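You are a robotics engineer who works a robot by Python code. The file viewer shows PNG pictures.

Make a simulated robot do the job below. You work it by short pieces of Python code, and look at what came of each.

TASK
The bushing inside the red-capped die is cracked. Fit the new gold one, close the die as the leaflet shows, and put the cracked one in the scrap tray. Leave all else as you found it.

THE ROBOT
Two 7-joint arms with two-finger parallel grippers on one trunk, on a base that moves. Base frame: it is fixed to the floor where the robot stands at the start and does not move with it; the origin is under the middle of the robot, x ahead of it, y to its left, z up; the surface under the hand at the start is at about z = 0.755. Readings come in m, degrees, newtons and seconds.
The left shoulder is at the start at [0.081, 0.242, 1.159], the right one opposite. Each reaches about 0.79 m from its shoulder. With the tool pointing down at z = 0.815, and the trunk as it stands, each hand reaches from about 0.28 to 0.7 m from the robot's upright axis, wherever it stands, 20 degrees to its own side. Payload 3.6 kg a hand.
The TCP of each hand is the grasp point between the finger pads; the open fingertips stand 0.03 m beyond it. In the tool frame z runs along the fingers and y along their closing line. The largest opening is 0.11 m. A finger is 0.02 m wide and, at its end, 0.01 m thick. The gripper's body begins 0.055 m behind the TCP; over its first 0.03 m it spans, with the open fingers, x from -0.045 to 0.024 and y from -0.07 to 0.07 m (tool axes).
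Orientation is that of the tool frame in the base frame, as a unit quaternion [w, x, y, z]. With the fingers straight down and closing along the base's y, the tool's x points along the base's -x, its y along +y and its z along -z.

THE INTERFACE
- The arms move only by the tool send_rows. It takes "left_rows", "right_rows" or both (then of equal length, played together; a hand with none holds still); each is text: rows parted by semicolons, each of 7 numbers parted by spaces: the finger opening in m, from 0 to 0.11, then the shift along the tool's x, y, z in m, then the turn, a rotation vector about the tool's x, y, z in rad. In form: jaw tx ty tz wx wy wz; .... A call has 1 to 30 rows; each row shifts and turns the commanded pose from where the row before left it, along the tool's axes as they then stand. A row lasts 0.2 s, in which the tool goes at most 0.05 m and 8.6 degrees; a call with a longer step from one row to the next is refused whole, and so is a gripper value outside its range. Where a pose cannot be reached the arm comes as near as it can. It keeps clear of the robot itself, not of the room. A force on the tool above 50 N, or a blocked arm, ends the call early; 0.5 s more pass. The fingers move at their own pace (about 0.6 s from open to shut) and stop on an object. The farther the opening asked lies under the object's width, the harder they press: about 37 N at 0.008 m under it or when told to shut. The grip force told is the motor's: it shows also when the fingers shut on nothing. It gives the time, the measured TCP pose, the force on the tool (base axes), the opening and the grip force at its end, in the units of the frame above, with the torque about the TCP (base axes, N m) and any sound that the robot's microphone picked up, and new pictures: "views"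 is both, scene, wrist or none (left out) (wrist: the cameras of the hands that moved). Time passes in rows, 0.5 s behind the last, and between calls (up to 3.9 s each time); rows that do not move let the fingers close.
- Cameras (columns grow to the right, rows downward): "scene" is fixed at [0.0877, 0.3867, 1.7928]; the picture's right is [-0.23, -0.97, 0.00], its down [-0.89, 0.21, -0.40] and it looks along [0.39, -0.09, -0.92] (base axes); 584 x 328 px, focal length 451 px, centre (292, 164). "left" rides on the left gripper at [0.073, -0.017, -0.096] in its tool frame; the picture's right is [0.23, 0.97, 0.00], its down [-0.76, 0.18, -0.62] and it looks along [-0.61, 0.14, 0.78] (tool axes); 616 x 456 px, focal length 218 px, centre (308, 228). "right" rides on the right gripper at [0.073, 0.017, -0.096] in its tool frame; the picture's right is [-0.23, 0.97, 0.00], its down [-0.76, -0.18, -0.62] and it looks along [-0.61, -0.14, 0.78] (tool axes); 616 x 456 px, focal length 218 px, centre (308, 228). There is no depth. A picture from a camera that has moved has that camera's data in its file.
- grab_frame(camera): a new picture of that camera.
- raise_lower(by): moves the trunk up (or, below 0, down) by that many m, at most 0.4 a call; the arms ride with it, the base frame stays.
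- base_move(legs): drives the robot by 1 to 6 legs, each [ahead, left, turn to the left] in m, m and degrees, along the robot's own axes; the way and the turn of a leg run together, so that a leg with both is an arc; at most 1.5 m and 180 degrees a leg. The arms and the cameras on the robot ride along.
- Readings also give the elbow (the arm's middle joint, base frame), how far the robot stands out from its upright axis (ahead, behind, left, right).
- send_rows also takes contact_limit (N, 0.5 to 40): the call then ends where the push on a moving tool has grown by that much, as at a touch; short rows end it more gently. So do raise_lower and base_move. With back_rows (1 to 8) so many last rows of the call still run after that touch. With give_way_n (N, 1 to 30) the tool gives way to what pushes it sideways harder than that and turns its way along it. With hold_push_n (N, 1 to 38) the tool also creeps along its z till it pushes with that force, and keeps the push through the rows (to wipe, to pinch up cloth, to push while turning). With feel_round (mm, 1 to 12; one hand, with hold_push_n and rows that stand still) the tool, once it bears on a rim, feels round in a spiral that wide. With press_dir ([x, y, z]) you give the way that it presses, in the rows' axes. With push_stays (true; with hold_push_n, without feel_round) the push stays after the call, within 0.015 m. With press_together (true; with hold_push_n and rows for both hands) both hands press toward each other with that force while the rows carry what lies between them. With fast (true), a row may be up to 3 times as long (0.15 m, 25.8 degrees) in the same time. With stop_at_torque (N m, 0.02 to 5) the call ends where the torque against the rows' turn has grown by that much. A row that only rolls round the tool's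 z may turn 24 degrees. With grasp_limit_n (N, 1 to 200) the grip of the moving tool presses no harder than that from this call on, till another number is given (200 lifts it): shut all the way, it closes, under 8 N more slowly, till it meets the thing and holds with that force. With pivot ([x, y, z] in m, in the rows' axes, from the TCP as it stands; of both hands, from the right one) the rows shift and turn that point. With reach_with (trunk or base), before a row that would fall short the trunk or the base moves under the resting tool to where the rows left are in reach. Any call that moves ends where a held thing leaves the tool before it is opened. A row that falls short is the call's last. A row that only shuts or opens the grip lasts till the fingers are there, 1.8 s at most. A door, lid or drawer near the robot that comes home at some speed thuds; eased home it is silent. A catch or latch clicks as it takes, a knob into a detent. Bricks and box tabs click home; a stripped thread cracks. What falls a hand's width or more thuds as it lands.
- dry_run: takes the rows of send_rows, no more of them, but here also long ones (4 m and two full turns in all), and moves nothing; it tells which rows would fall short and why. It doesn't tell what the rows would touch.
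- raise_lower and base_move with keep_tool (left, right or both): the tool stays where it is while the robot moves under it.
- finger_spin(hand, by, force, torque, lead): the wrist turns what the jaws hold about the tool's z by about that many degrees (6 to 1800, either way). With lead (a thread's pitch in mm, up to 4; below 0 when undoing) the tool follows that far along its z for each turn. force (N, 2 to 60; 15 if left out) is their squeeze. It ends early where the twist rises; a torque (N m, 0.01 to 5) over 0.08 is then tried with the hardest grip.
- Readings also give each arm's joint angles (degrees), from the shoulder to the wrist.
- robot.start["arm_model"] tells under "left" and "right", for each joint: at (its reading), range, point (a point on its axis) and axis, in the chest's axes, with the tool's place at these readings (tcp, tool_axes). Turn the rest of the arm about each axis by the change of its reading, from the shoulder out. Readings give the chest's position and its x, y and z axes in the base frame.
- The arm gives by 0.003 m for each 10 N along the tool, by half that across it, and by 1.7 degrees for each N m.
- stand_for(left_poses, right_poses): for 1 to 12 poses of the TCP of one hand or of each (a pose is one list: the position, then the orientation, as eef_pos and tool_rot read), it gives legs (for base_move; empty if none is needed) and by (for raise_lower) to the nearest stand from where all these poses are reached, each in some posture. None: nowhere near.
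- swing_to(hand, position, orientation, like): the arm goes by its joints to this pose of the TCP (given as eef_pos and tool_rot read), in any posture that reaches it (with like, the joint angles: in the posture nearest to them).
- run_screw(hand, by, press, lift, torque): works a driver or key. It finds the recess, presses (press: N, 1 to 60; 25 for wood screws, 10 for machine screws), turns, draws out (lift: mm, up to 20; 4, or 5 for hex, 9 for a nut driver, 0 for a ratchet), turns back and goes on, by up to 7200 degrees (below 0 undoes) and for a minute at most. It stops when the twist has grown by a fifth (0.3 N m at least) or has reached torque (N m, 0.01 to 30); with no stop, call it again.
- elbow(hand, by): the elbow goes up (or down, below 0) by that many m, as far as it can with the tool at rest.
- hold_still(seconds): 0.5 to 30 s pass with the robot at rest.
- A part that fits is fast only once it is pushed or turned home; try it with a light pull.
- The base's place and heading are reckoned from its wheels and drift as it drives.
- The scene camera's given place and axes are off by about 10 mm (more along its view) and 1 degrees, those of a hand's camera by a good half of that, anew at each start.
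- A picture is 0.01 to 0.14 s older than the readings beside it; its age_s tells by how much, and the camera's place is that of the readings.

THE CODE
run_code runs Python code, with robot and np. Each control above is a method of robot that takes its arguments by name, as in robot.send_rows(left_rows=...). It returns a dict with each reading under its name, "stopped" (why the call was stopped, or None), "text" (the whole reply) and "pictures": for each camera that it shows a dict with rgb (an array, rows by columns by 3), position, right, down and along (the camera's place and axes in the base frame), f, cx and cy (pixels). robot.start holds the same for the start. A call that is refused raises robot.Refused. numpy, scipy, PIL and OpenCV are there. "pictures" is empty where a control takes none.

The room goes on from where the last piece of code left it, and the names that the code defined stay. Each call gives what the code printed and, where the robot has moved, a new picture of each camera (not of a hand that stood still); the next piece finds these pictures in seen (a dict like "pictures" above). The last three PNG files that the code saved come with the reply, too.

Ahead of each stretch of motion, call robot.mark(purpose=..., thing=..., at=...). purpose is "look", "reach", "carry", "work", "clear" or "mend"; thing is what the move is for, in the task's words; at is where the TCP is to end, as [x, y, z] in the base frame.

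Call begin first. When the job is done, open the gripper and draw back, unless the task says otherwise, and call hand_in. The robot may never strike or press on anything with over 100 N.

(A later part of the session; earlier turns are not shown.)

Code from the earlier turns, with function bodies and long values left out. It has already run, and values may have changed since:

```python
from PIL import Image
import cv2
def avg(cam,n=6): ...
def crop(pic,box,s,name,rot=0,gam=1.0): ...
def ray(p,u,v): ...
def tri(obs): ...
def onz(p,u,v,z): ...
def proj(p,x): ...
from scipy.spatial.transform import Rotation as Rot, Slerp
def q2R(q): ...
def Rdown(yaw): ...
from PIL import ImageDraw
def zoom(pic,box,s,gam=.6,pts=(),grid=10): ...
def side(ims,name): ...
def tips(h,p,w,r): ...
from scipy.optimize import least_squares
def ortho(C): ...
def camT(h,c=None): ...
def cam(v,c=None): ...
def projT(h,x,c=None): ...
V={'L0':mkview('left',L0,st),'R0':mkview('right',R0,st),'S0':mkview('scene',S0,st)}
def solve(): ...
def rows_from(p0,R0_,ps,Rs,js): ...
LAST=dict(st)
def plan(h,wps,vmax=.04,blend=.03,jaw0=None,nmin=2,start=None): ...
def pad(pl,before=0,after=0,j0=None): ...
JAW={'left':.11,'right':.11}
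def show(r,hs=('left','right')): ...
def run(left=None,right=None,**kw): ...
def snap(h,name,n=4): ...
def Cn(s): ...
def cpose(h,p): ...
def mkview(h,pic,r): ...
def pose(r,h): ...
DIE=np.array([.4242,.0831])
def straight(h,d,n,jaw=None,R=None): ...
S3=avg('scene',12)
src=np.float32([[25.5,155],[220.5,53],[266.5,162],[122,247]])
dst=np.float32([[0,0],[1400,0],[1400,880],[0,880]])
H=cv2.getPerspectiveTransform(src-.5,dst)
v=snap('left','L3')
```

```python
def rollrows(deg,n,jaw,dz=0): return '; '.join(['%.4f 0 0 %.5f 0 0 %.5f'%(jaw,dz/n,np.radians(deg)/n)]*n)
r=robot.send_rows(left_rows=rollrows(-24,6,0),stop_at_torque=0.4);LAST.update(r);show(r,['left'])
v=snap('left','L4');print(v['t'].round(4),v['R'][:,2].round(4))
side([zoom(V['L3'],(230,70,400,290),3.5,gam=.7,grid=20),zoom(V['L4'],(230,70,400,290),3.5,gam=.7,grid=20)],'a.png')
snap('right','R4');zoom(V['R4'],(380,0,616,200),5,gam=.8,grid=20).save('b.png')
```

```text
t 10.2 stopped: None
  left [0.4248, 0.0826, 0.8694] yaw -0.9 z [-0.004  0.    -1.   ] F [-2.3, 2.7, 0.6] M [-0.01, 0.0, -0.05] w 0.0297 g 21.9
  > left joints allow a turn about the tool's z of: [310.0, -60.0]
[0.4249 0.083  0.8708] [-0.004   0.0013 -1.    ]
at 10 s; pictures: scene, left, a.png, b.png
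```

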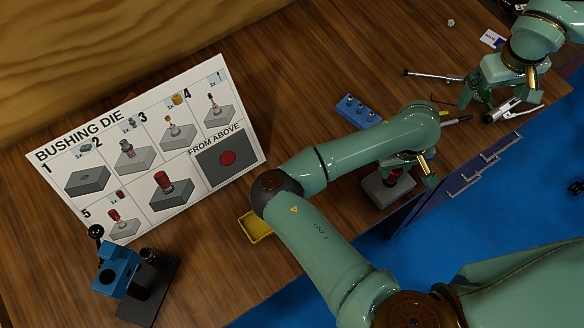

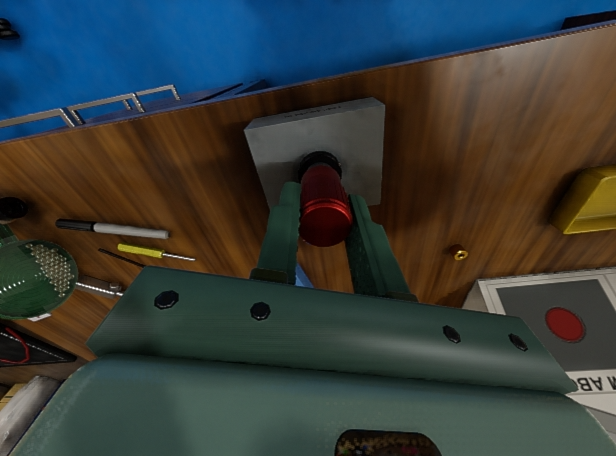

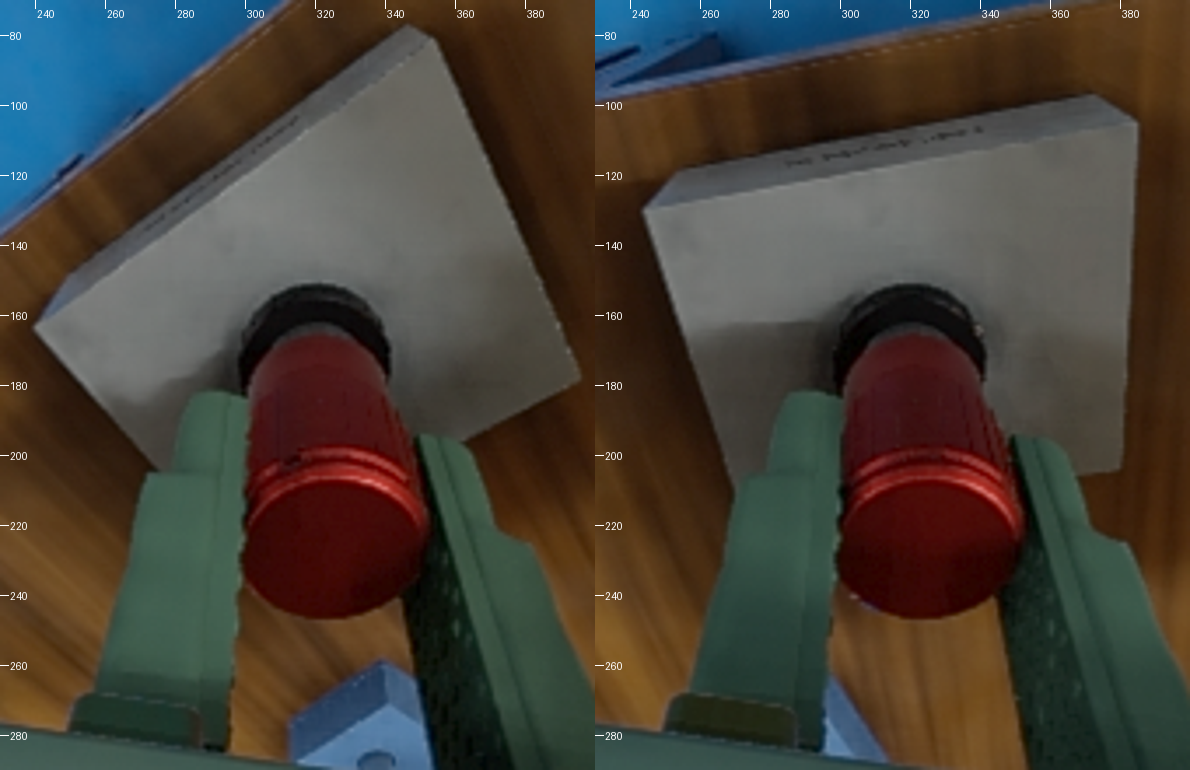

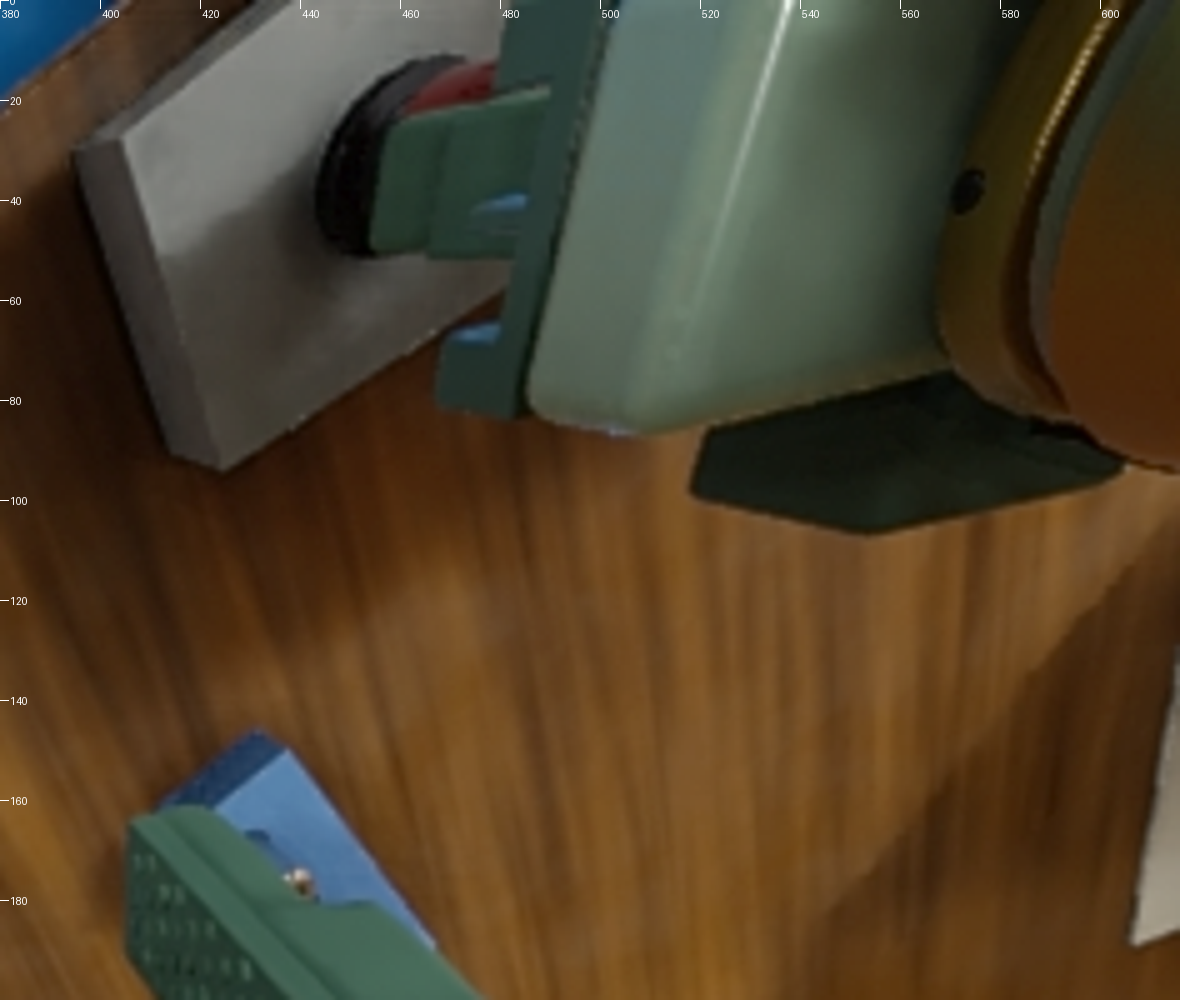

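```python
v=snap('left','L4',12)
def rect(v,o,ex,ey,W,H,res,gam=.6):
    c=cam(v);uu,vv=np.meshgrid(np.arange(W),np.arange(H))
    X=o+uu[...,None]*res*np.array(ex)+vv[...,None]*res*np.array(ey)
    r=X-c['position'];z=r@c['along']
    mx=(c['cx']+c['f']*(r@c['right'])/z-.5).astype(np.float32);my=(c['cy']+c['f']*(r@c['down'])/z-.5).astype(np.float32)
    return Image.fromarray(cv2.remap((255*(v['rgb']/255.)**gam).astype(np.uint8),mx,my,cv2.INTER_CUBIC))
NR=np.array([.4053,.0225,.7923]);ex=np.array([.4446-.4798,.1442-.0505,0]);ex/=np.linalg.norm(ex)
rect(v,NR+ex*.105+[0,0,.005],-ex,[0,0,-1],1100,460,1e-4).save('a.png')
zoom(v,(270,95,360,130),12,gam=.6,grid=0).rotate(180).save('b.png')
side([zoom(V['L3'],(290,145,360,215),8,gam=.5),zoom(V['L4'],(290,145,360,215),8,gam=.5)],'c.png')
```

```text
at 10 s; pictures: a.png, b.png, c.png
```

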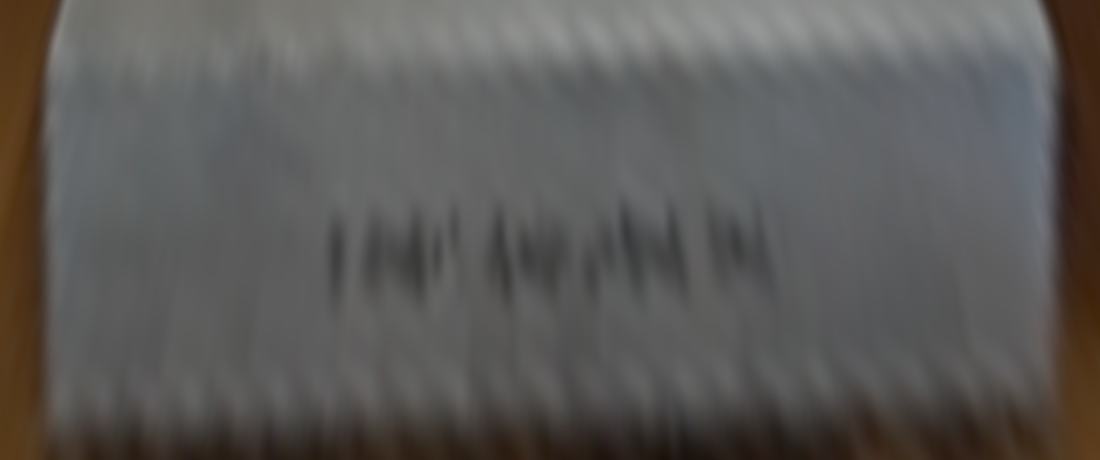

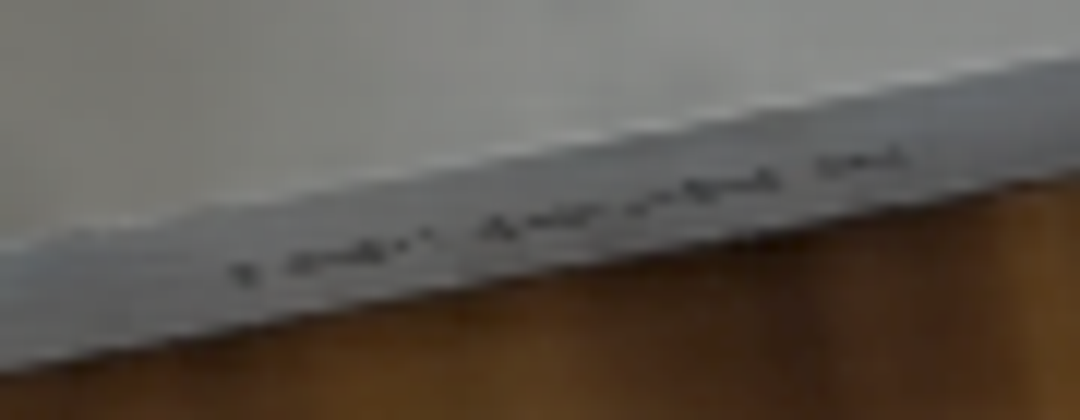

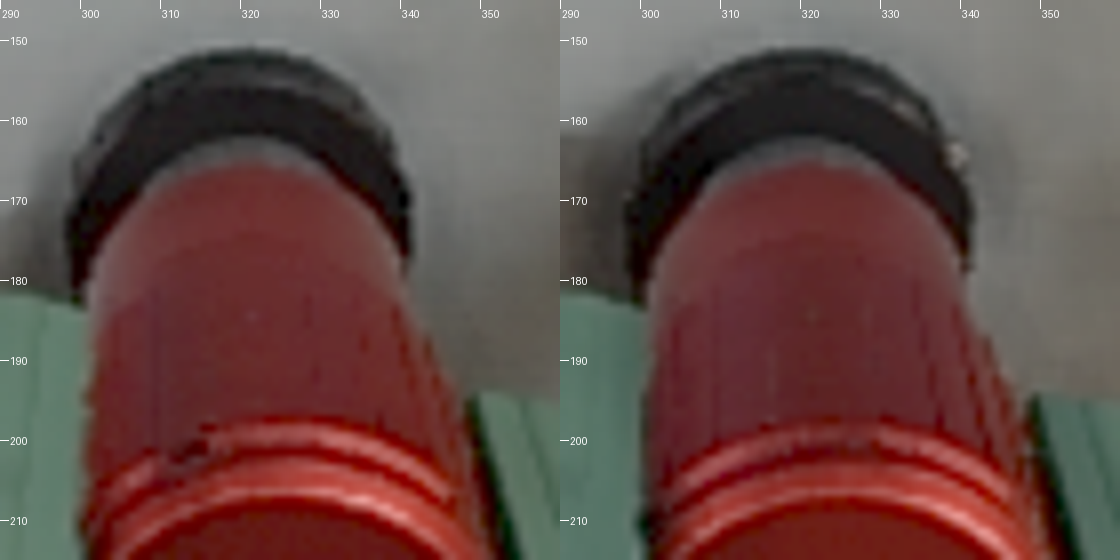

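```python
robot.mark(purpose='work',thing='unscrew the red cap',at=[*DIE,.873])
r=robot.finger_spin(hand='left',by=-540,force=15,lead=-1.5);LAST.update(r);show(r,['left']);print(r['left_joint angles'])
v=snap('left','L5');print(v['t'].round(4),v['R'][:,2].round(4))
side([zoom(V['L4'],(270,130,380,260),5,gam=.6,grid=10),zoom(V['L5'],(270,130,380,260),5,gam=.6,grid=10)],'a.png')
snap('right','R5');zoom(V['R5'],(380,0,616,200),5,gam=.8,grid=20).save('b.png')
```

```text
t 52.4 stopped: None
  left [0.4223, 0.0834, 0.8708] yaw -0.5 z [ 0.01 -0.   -1.  ] F [-1.1, -0.5, 1.1] M [0.03, -0.01, 0.0] w 0.046 g 0.0
  > fingers rolled: -540.0
  > strokes: 4
[96.1, 27.2, -104.1, 111.5, 107.4, -91.3, 112.4]
[0.422  0.0844 0.8729] [ 1.230e-02  3.000e-04 -9.999e-01]
at 52 s; pictures: scene, left, a.png, b.png
```

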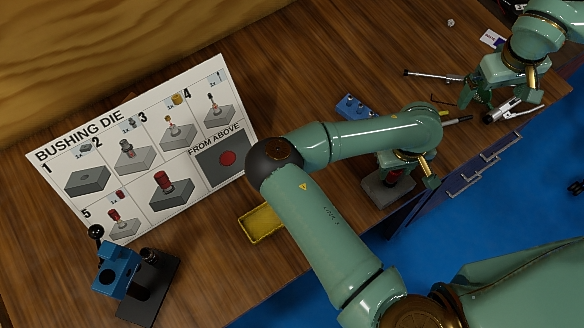

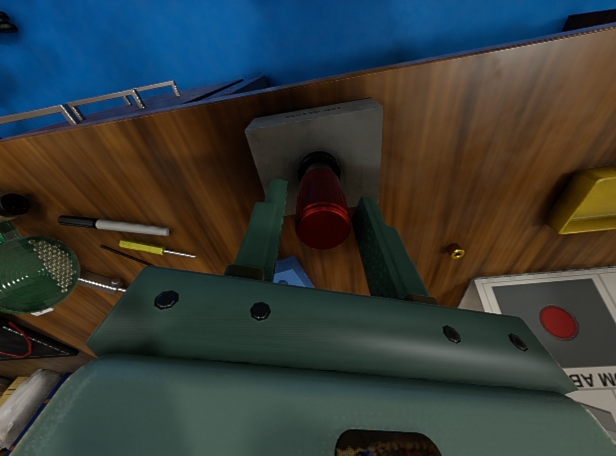

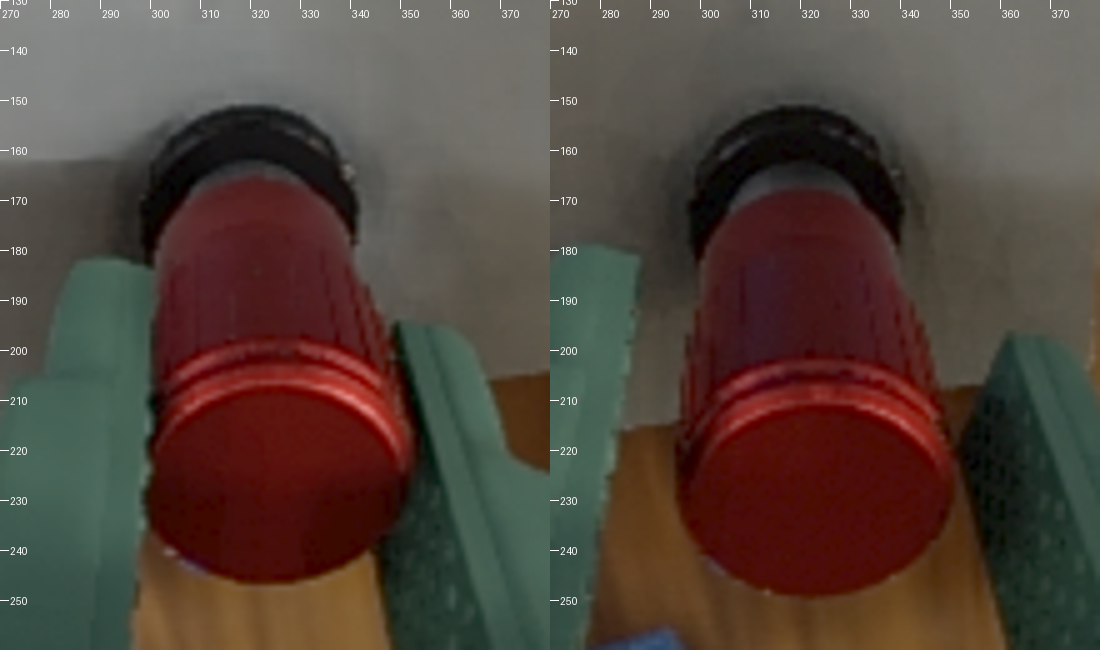

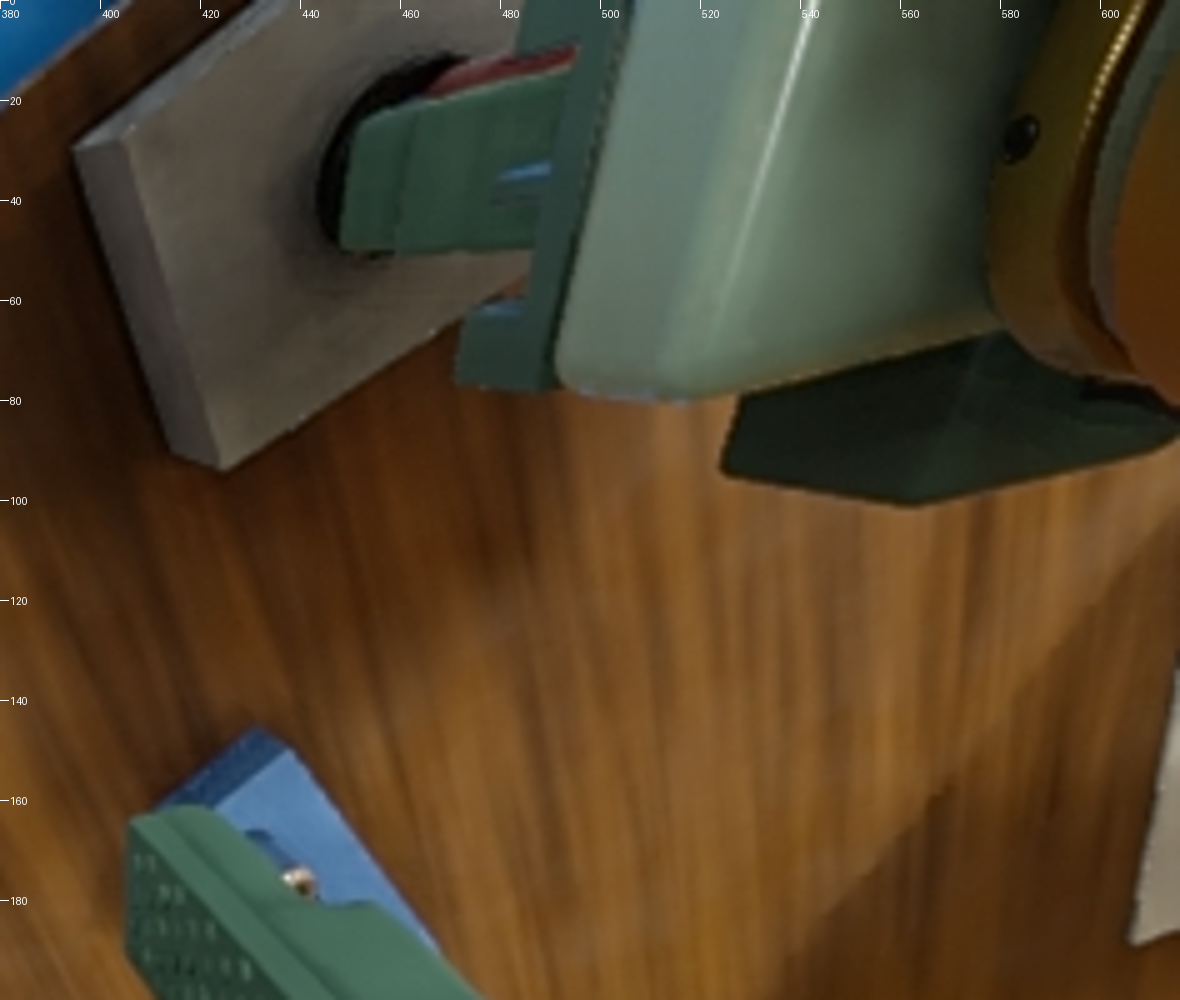

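```python
from scipy.ndimage import map_coordinates, gaussian_filter
def circ(c,r,n=72,a0=0,a1=360):
    a=np.radians(np.linspace(a0,a1,n));return np.array(c)+r*np.stack([np.cos(a),np.sin(a),0*a],1)
def projN(c,X):
    r=np.array(X)-c['position'];z=r@c['along']
    return np.stack([c['cx']+c['f']*(r@c['right'])/z,c['cy']+c['f']*(r@c['down'])/z],-1)
def overlay(v,box,s,curves,gam=.6,tool=False,grid=10):
    im=zoom(v,box,s,gam,grid=grid);d=ImageDraw.Draw(im)
    for X in curves:
        for u,w in (projT(v['h'],X) if tool else projN(cam(v),X)):
            x,y=(u-box[0])*s,(w-box[1])*s;d.rectangle([x-.5,y-.5,x+.5,y+.5],fill='cyan')
    return im
def edgepts(v,p0,p1,n=15,rng=3.0):
    img=v['rgb'].astype(float);p0=np.array(p0,float);p1=np.array(p1,float);t=(p1-p0)/np.linalg.norm(p1-p0);nn=np.array([-t[1],t[0]]);out=[]
    ss=np.arange(-rng,rng+.01,.1)
    for a in np.linspace(0,1,n):
        c=p0+a*(p1-p0);prof=0
        for o in (-1,0,1):
            q=c+o*t+ss[:,None]*nn
            prof=prof+np.stack([map_coordinates(img[...,k],[q[:,1]-.5,q[:,0]-.5],order=1) for k in range(3)],1)
        g=np.linalg.norm(np.gradient(gaussian_filter(prof,(5,0)),axis=0),axis=1);i=g.argmax()
        if 2<i<len(ss)-3: out.append(c+ss[i]*nn)
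    return np.array(out)
for k in ('L2','L4','L5'):
    v=V[k];c=cam(v);img=v['rgb'].astype(float)
    col=img[145:255,319:323].mean(1);red=col[:,0]-col[:,1]
    print(k,v['t'].round(4),np.round(red[16:27]),np.round(col[3:10].mean(1)),np.round(col[98:108,1]))
ims=[]
for k,dz in (('L2',0),('L4',0),('L5',.003)):
    ims.append(overlay(V[k],(288,145,354,255),6,[circ([*DIE,.866+dz],.0145),circ([*DIE,.7923],.016),circ([*DIE,.815+dz],.014,30,90,270)]))
side(ims,'a.png')
```

```text
L2 [0.4244 0.0827 0.8699] [ 0.  0.  2.  7. 18. 28. 33. 35. 36. 37. 38.] [76. 75. 68. 19.  5.  7. 13.] [ 2.  2.  2.  6. 35. 32. 30. 30. 30. 29.]
L4 [0.4249 0.083  0.8708] [-0. -0.  1.  7. 17. 26. 30. 32. 33. 34. 34.] [67. 64. 60. 16.  6.  9.  4.] [ 2.  2.  1.  7. 37. 37. 36. 37. 38. 39.]
L5 [0.422  0.0844 0.8729] [ 1.  1.  0.  0.  0.  2.  8. 15. 20. 21. 22.] [30. 28. 30.  8.  2.  3.  3.] [ 2.  2.  2.  2.  2.  2. 10. 18. 19. 19.]
at 52 s; pictures: a.png
```

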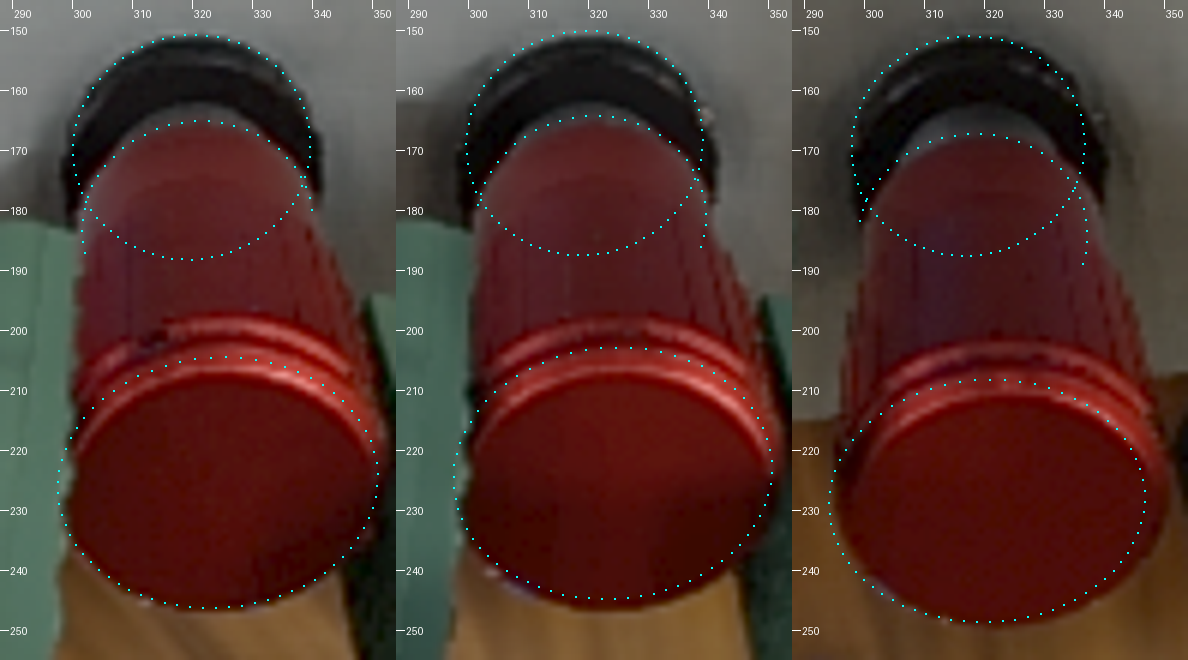

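```python
r=robot.finger_spin(hand='left',by=-900,force=15,lead=-2.0);LAST.update(r);show(r,['left']);print(r['left_joint angles'])
v=snap('left','L6');print(v['t'].round(4),v['R'][:,2].round(4))
side([zoom(V['L5'],(270,130,380,260),5,gam=.6,grid=10),zoom(V['L6'],(270,130,380,260),5,gam=.6,grid=10)],'a.png')
snap('right','R6');zoom(V['R6'],(380,0,616,200),5,gam=.8,grid=20).save('b.png')
```

```text
t 120.5 stopped: None
  left [0.4203, 0.0831, 0.8767] yaw 0.5 z [ 0.012  0.008 -1.   ] F [0.6, 0.2, -1.1] M [-0.01, 0.01, 0.01] w 0.0466 g 0.0
  > fingers rolled: -900.0
  > strokes: 6
[106.0, 24.3, -114.6, 111.7, 109.0, -80.1, 110.4]
[0.4224 0.0837 0.8775] [ 0.0127  0.0072 -0.9999]
at 120 s; pictures: scene, left, a.png, b.png
```

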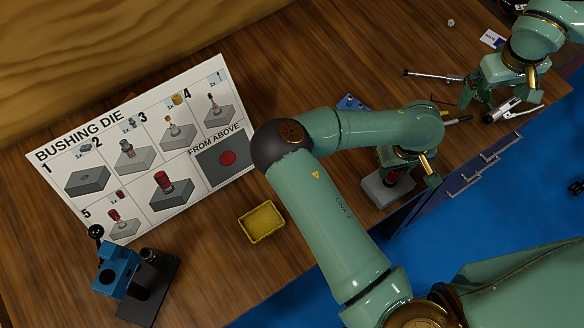

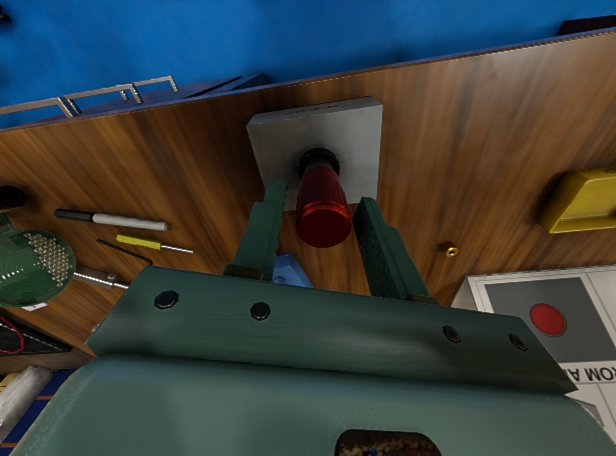

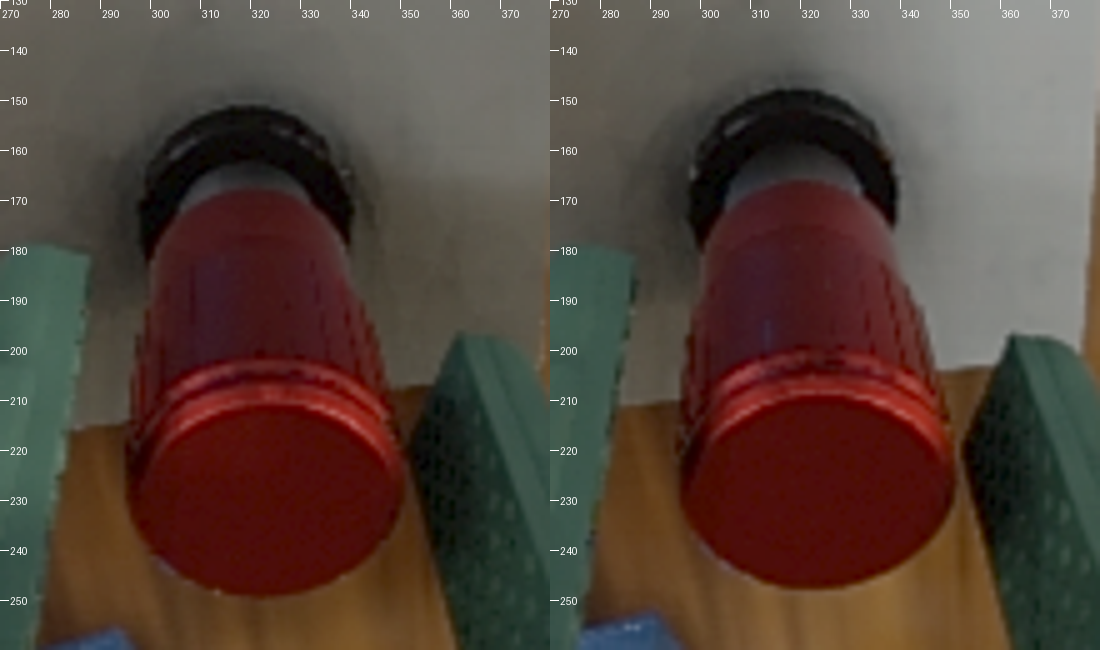

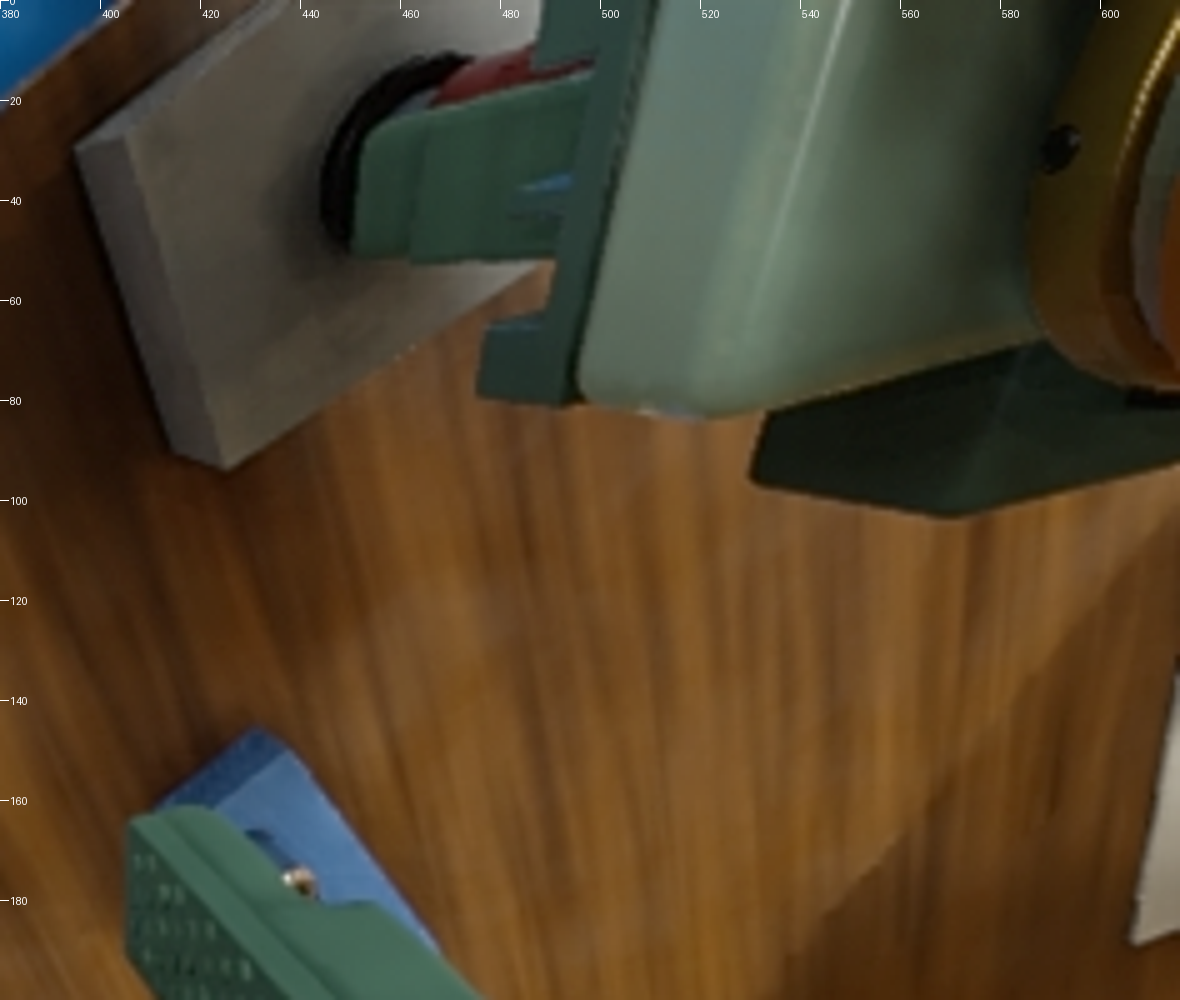

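```python
BLK=dict(c=np.array([.4250,.0833]),th=np.arctan2(ex[1],ex[0]),a=.05,b=.04,zt=.7923,zb=.7563)
def blk_edges(B=BLK):
    e=np.array([np.cos(B['th']),np.sin(B['th']),0]);n=np.array([e[1],-e[0],0]);c=np.array([*B['c'],B['zt']]);dz=np.array([0,0,B['zb']-B['zt']])
    NRc,NL,FL,FR=c-B['a']*e-B['b']*n,c+B['a']*e-B['b']*n,c+B['a']*e+B['b']*n,c-B['a']*e+B['b']*n
    return dict(near=(NRc,NL),left=(NL,FL),far=(FL,FR),right=(FR,NRc),nearb=(NRc+dz,NL+dz),leftb=(NL+dz,FL+dz),rightb=(FR+dz,NRc+dz),farb=(FL+dz,FR+dz))
def find_edges(v,d=np.zeros(6),rng=3.,n=25):
    c=cam(shifted(v,d));img=v['rgb'].astype(float);out={}
    E=blk_edges();ctr=np.array([*BLK['c'],BLK['zt']])
    def px(q): return np.array([map_coordinates(img[...,k],[[q[1]-.5],[q[0]-.5]],order=1)[0] for k in range(3)])
    for k,(A,B) in E.items():
        mid=(A+B)/2;nrm=(mid-ctr)*[1,1,0];facing=(c['position']-mid)@nrm>0
        if k.endswith('b')!=facing: continue      # silhouette edges only
        a,b=projN(c,[A+.06*(B-A),B-.06*(B-A)]);pts=edgepts(v,a,b,n,rng);t=(b-a)/np.linalg.norm(b-a);nn=np.array([-t[1],t[0]])
        if nn@(projN(c,ctr)-a)<0: nn=-nn
        keep=[]
        for q in pts:
            if not(4<q[0]<612 and 4<q[1]<452):continue
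            i,o=px(q+2.5*nn),px(q-2.5*nn)
            if abs(i[0]-i[1])<.16*i[1]+2 and i[2]>.68*i[0] and i[1]>14 and o[0]>1.25*o[1] and o[1]>.28*o[0]: keep.append(q)
        if len(keep)>1: out[k]=np.array(keep)
    return out
def shifted(v,d):
    w=dict(v);w['t']=v['t']+d[:3];w['R']=Rot.from_rotvec(d[3:]).as_matrix()@v['R'];return w
def edge_res(c,ed,B=BLK):
    E=blk_edges(B);r=[]
    for k,pts in ed.items():
        a,b=projN(c,E[k]);t=(b-a)/np.linalg.norm(b-a);r+=list((pts-a)@np.array([-t[1],t[0]]))
    return np.array(r)
def locate(v,verbose=True):
    d=np.zeros(6)
    for rng in (4.,2.):
        ed=find_edges(v,d,rng)
        s=least_squares(lambda d:np.r_[edge_res(cam(shifted(v,d)),ed)/.4,d[:3]/.002,d[3:]/.002],d,x_scale=.001,loss='soft_l1');d=s.x
    v['ed']=ed;v['d']=d
    if verbose:print({k:len(p) for k,p in ed.items()},'d mm',(d[:3]*1e3).round(2),np.degrees(d[3:]).round(2),'rms',edge_res(cam(shifted(v,d)),ed).std().round(2))
    return shifted(v,d)
for k in ('L0','L1','L2','L4','L5','L6','R0'): print(k,end=' ');locate(V[k])
ims=[]
for k in ('L1','L6'):
    ims.append(zoom(V[k],(235,70,400,230),3.6,pts=np.concatenate(list(V[k]['ed'].values()))))
side(ims,'a.png')
```

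```text
L0 {'near': 17, 'far': 25, 'right': 10, 'leftb': 25} d mm [ 0.26 -0.35 -0.55] [ 0.    0.   -0.04] rms 0.1
L1 {'left': 23, 'far': 9, 'right': 20, 'nearb': 25} d mm [ 0.19  0.14 -1.22] [ 0.02  0.   -0.04] rms 0.09
L2 {'left': 25, 'far': 8, 'right': 15, 'nearb': 25} d mm [ 0.49  0.27 -0.79] [ 0.07  0.02 -0.2 ] rms 0.11
L4 {'left': 23, 'right': 23, 'nearb': 25} d mm [ 0.17 -0.01 -1.24] [ 0.01  0.01 -0.2 ] rms 0.13
L5 {'left': 24, 'far': 4, 'right': 18, 'nearb': 25} d mm [ 0.54 -0.98 -0.58] [ 0.    0.02 -0.14] rms 0.17
L6 {'left': 25, 'far': 5, 'right': 18, 'nearb': 25} d mm [ 1.07 -0.55 -0.4 ] [-0.01  0.02 -0.12] rms 0.15
R0 {'far': 20, 'nearb': 3, 'rightb': 25} d mm [-0.52 -0.45  1.82] [ 0.01  0.02 -0.04] rms 0.1
at 120 s; pictures: a.png
```

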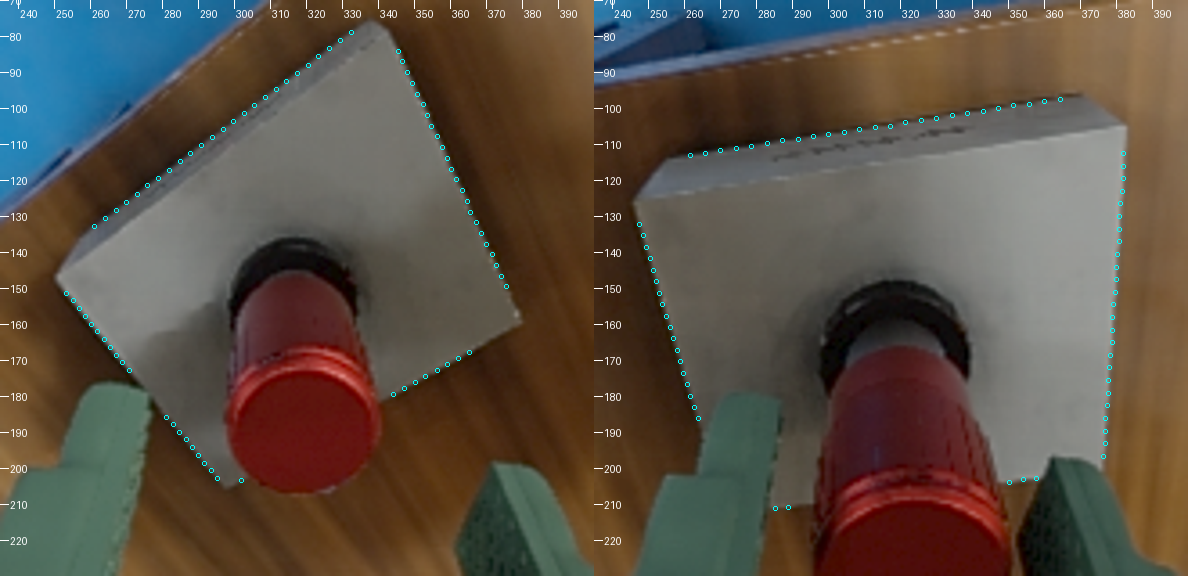

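```python
def arcpts(v,X,rng=3.,fn=None):
    """edge points along the projected curve X (world pts), searching along image normals"""
    c=cam(v);uv=projN(c,X);img=v['rgb'].astype(float);out=[];ss=np.arange(-rng,rng+.01,.1)
    ch=img if fn is None else fn(img)[...,None]
    for i in range(1,len(uv)-1):
        t=uv[i+1]-uv[i-1];t/=np.linalg.norm(t);nn=np.array([-t[1],t[0]]);q=uv[i]+ss[:,None]*nn
        prof=np.stack([map_coordinates(ch[...,k],[q[:,1]-.5,q[:,0]-.5],order=1) for k in range(ch.shape[2])],1)
        g=np.linalg.norm(np.gradient(gaussian_filter(prof,(5,0)),axis=0),axis=1);j=g.argmax()
        if 2<j<len(ss)-3: out.append(uv[i]+ss[j]*nn)
    return np.array(out)
def radial(v,pts,cxy,z):
    c=cam(v);return np.array([np.linalg.norm(onz(c,u,w,z)[:2]-cxy) for u,w in pts])
from scipy.optimize import brentq
for k,dz in (('L1',0),('L2',0),('L4',0),('L5',.003),('L6',.006)):
    v=shifted(V[k],V[k]['d']);c=cam(v);b=np.degrees(np.arctan2(*(BLK['c']-c['position'][:2])[::-1]))
    top=arcpts(v,circ([*BLK['c'],.8655+dz],.0145,14,b-40,b+40),3,lambda i:i[...,1]/(i[...,0]+1))
    bot=arcpts(v,circ([*BLK['c'],.815+dz],.014,14,b+150,b+210),3,lambda i:i[...,0]-i[...,1])
    ring=arcpts(v,circ([*BLK['c'],.7923],.016,14,b+140,b+220),2.5)
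    print(k,'top z %.4f'%brentq(lambda z:np.median(radial(v,top,BLK['c'],z))-.0145,.85,.882),'bottom z %.4f'%brentq(lambda z:np.median(radial(v,bot,BLK['c'],z))-.014,.80,.835),'ring r',radial(v,ring,BLK['c'],.7923).mean().round(5),'hand',v['t'].round(4))
```

```text
L1 top z 0.8655 bottom z 0.8137 ring r 0.01661 hand [0.4231 0.0847 0.9148]
L2 top z 0.8653 bottom z 0.8138 ring r 0.0166 hand [0.4249 0.083  0.8691]
L4 top z 0.8658 bottom z 0.8139 ring r 0.01657 hand [0.4251 0.083  0.8696]
L5 top z 0.8685 bottom z 0.8167 ring r 0.0167 hand [0.4225 0.0834 0.8723]
L6 top z 0.8729 bottom z 0.8213 ring r 0.01668 hand [0.4234 0.0832 0.8771]
at 120 s; pictures: none, as the robot has not moved
```

```python
AX=np.array([.4248,.0832])
def goto_rel(h,vloc,target,R,jaw,n=2):
    """small move from the block-located pose to target"""
    p0,R0_=vloc['t'],vloc['R'];sl=Slerp([0,1],Rot.from_matrix([R0_,R]));j0=JAW[h]
    w=np.minimum(1,np.minimum(np.arange(n)+.7,n-np.arange(n)-.5)/2.2);s=np.cumsum(w)/w.sum();s[-1]=1
    return p0,R0_,[p0+(np.array(target)-p0)*a for a in s],[sl(a).as_matrix() for a in s],[j0+(jaw-j0)*a for a in s]
JAW['left']=.046
v=shifted(V['L6'],V['L6']['d'])
r=run(left=goto_rel('left',v,[*AX,.8768],Rdown(0.5),.036,2))
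r=robot.finger_spin(hand='left',by=-1080,force=15,lead=-1.8);LAST.update(r);show(r,['left']);print(r['left_joint angles'])
v=snap('left','L7');print(v['t'].round(4),v['R'][:,2].round(4));v=locate(v);print(v['t'].round(4))
def capz(v,dz):
    c=cam(v);b=np.degrees(np.arctan2(*(BLK['c']-c['position'][:2])[::-1]))
    top=arcpts(v,circ([*BLK['c'],.8655+dz],.0145,14,b-40,b+40),4,lambda i:i[...,1]/(i[...,0]+1))
    bot=arcpts(v,circ([*BLK['c'],.8138+dz],.014,14,b+150,b+210),3,lambda i:i[...,0]-i[...,1])
    print('top z %.4f'%brentq(lambda z:np.median(radial(v,top,BLK['c'],z))-.0145,.85,.892),'bottom z %.4f'%brentq(lambda z:np.median(radial(v,bot,BLK['c'],z))-.014,.80,.845))
side([zoom(V['L6'],(270,130,380,260),5,gam=.6,grid=10),zoom(V['L7'],(270,130,380,260),5,gam=.6,grid=10)],'a.png')
snap('right','R7');zoom(V['R7'],(380,0,616,200),5,gam=.8,grid=20).save('b.png')
capz(v,v['t'][2]-.8693)
```

```text
t 121.0 stopped: None
  left [0.4241, 0.0831, 0.876] yaw 0.5 z [ 0.002  0.    -1.   ] F [-0.2, 0.3, -0.1] M [-0.01, -0.01, -0.01] w 0.0357 g 0.0
  > left joints allow a turn about the tool's z of: [290.0, -80.0]
t 149.8 stopped: it has come off its thread and is still held
  left [0.4244, 0.0829, 0.8836] yaw 60.7 z [-0.004  0.007 -1.   ] F [0.7, 0.0, -0.3] M [0.02, -0.02, -0.04] w 0.0298 g 12.6
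  > fingers rolled: -420.0
  > strokes: 3
  > stopped: it has come off its thread and is still held
[114.3, 20.5, -123.1, 111.4, 112.9, -70.1, 165.9]
[0.4223 0.085  0.8835] [-0.0027  0.0069 -1.    ]
{'far': 14, 'nearb': 19} d mm [0.57 0.21 0.13] [ 0.   -0.   -0.03] rms 0.16
[0.4229 0.0852 0.8837]
top z 0.8825 bottom z 0.8320
at 150 s; pictures: scene, left, a.png, b.png
```

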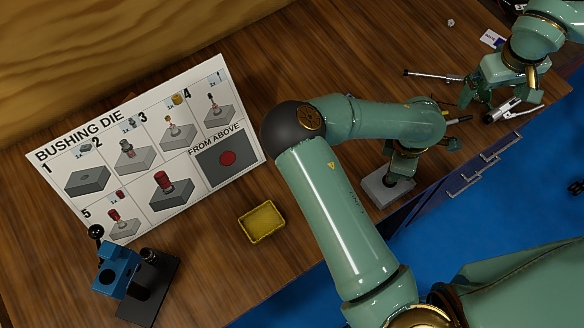

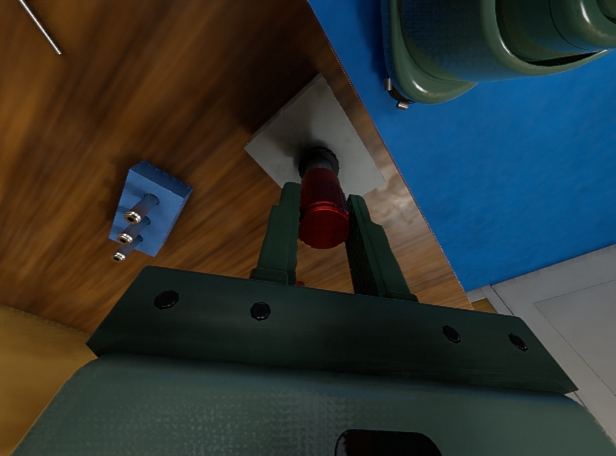

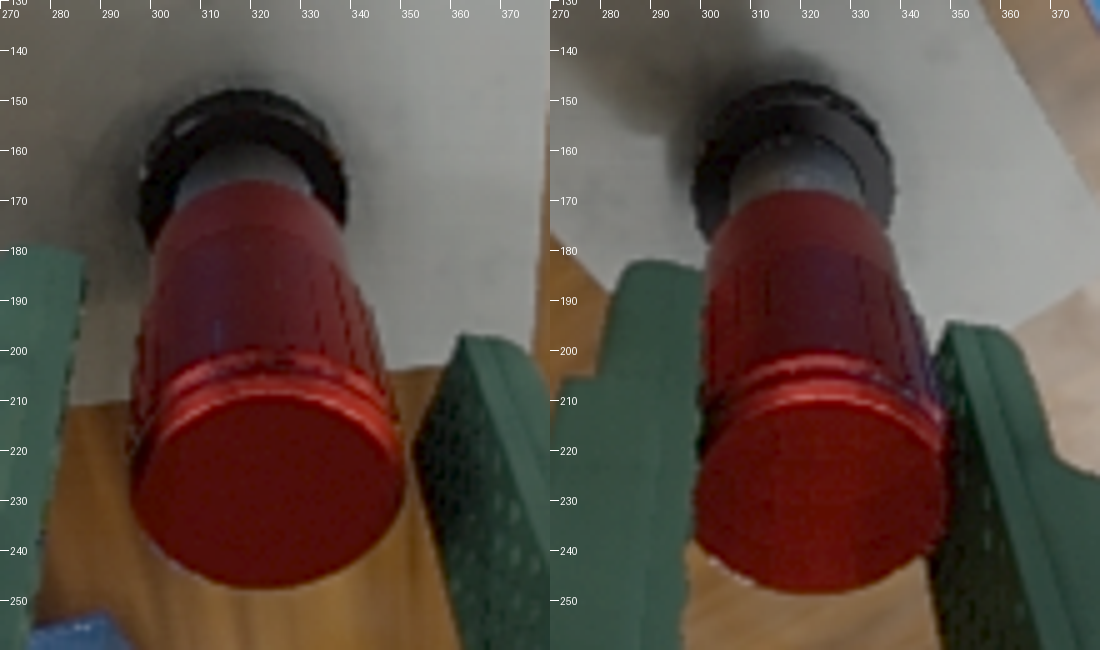

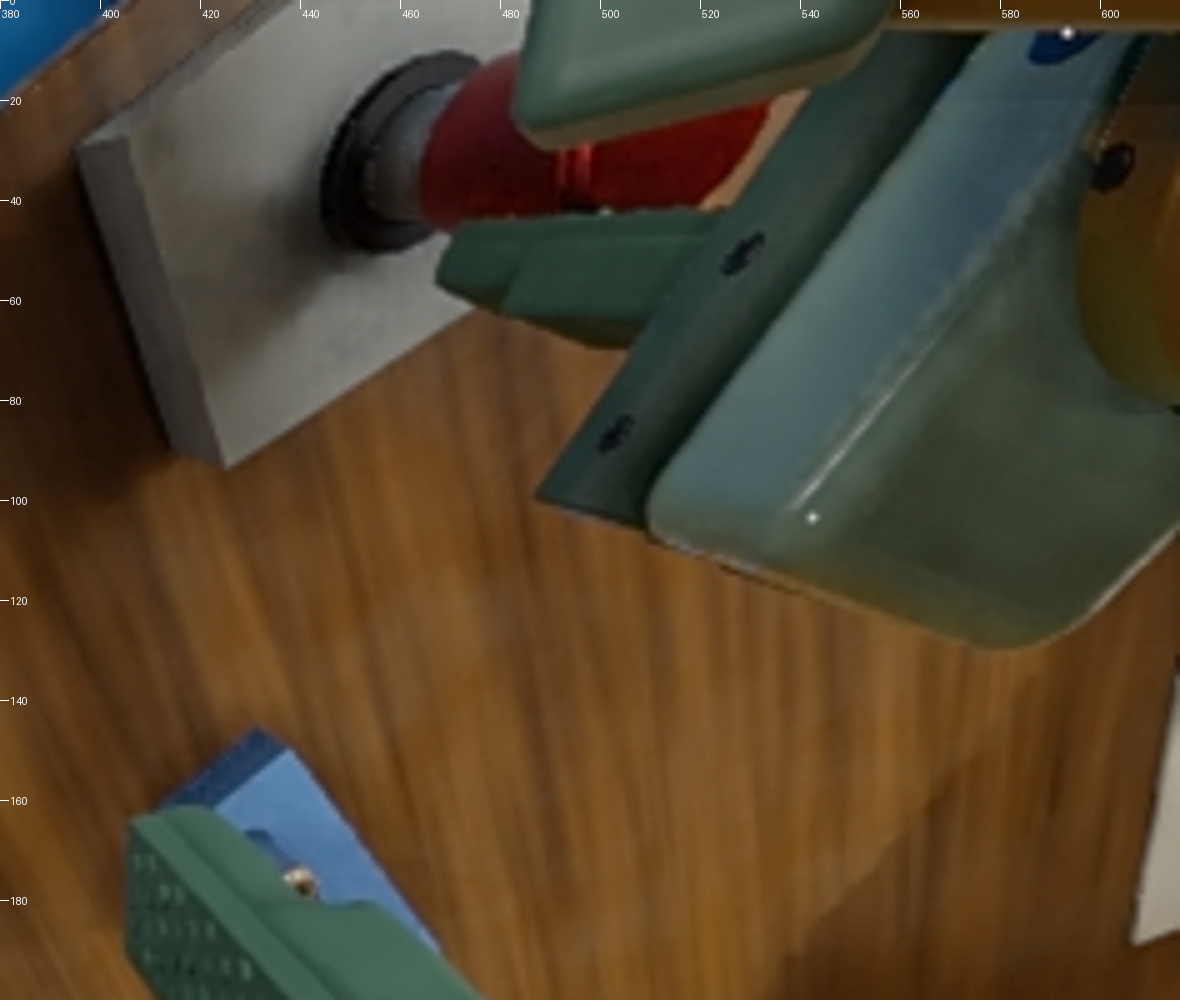

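```python
JAW['left']=0.0
CAPSPOT=np.array([.43,.215])
robot.mark(purpose='carry',thing='red cap to the bench',at=[*CAPSPOT,.81])
p,R=pose(LAST,'left')
r=run(left=plan('left',[(p+[0,0,.045],R,0),(p+[0,0,.07],55,0),([*CAPSPOT,.945],-5,0),([*CAPSPOT,.822],-20,0)],vmax=.03,blend=.03),grasp_limit_n=20)
v=snap('left','L8');print(v['t'].round(4),v['R'][:,2].round(4),r['left_joint angles'])
snap('right','R8',8);snap('scene','S8')
zoom(V['R8'],(430,0,520,70),12,gam=.7).save('a.png')
zoom(V['L8'],(0,100,400,330),3,gam=.7,grid=20).save('b.png')
```

```text
t 153.6 stopped: None
  left [0.4317, 0.2127, 0.8212] yaw -19.9 z [-0.004  0.001 -1.   ] F [0.2, 0.4, -0.4] M [0.02, 0.02, 0.03] w 0.0295 g 17.9
  > left joints allow a turn about the tool's z of: [240.0, -100.0]
[0.4316 0.2134 0.8238] [-1.4e-03  9.0e-04 -1.0e+00] [96.7, 46.0, -114.7, 112.9, 99.1, -78.5, 72.3]
at 154 s; pictures: scene, left, a.png, b.png
```

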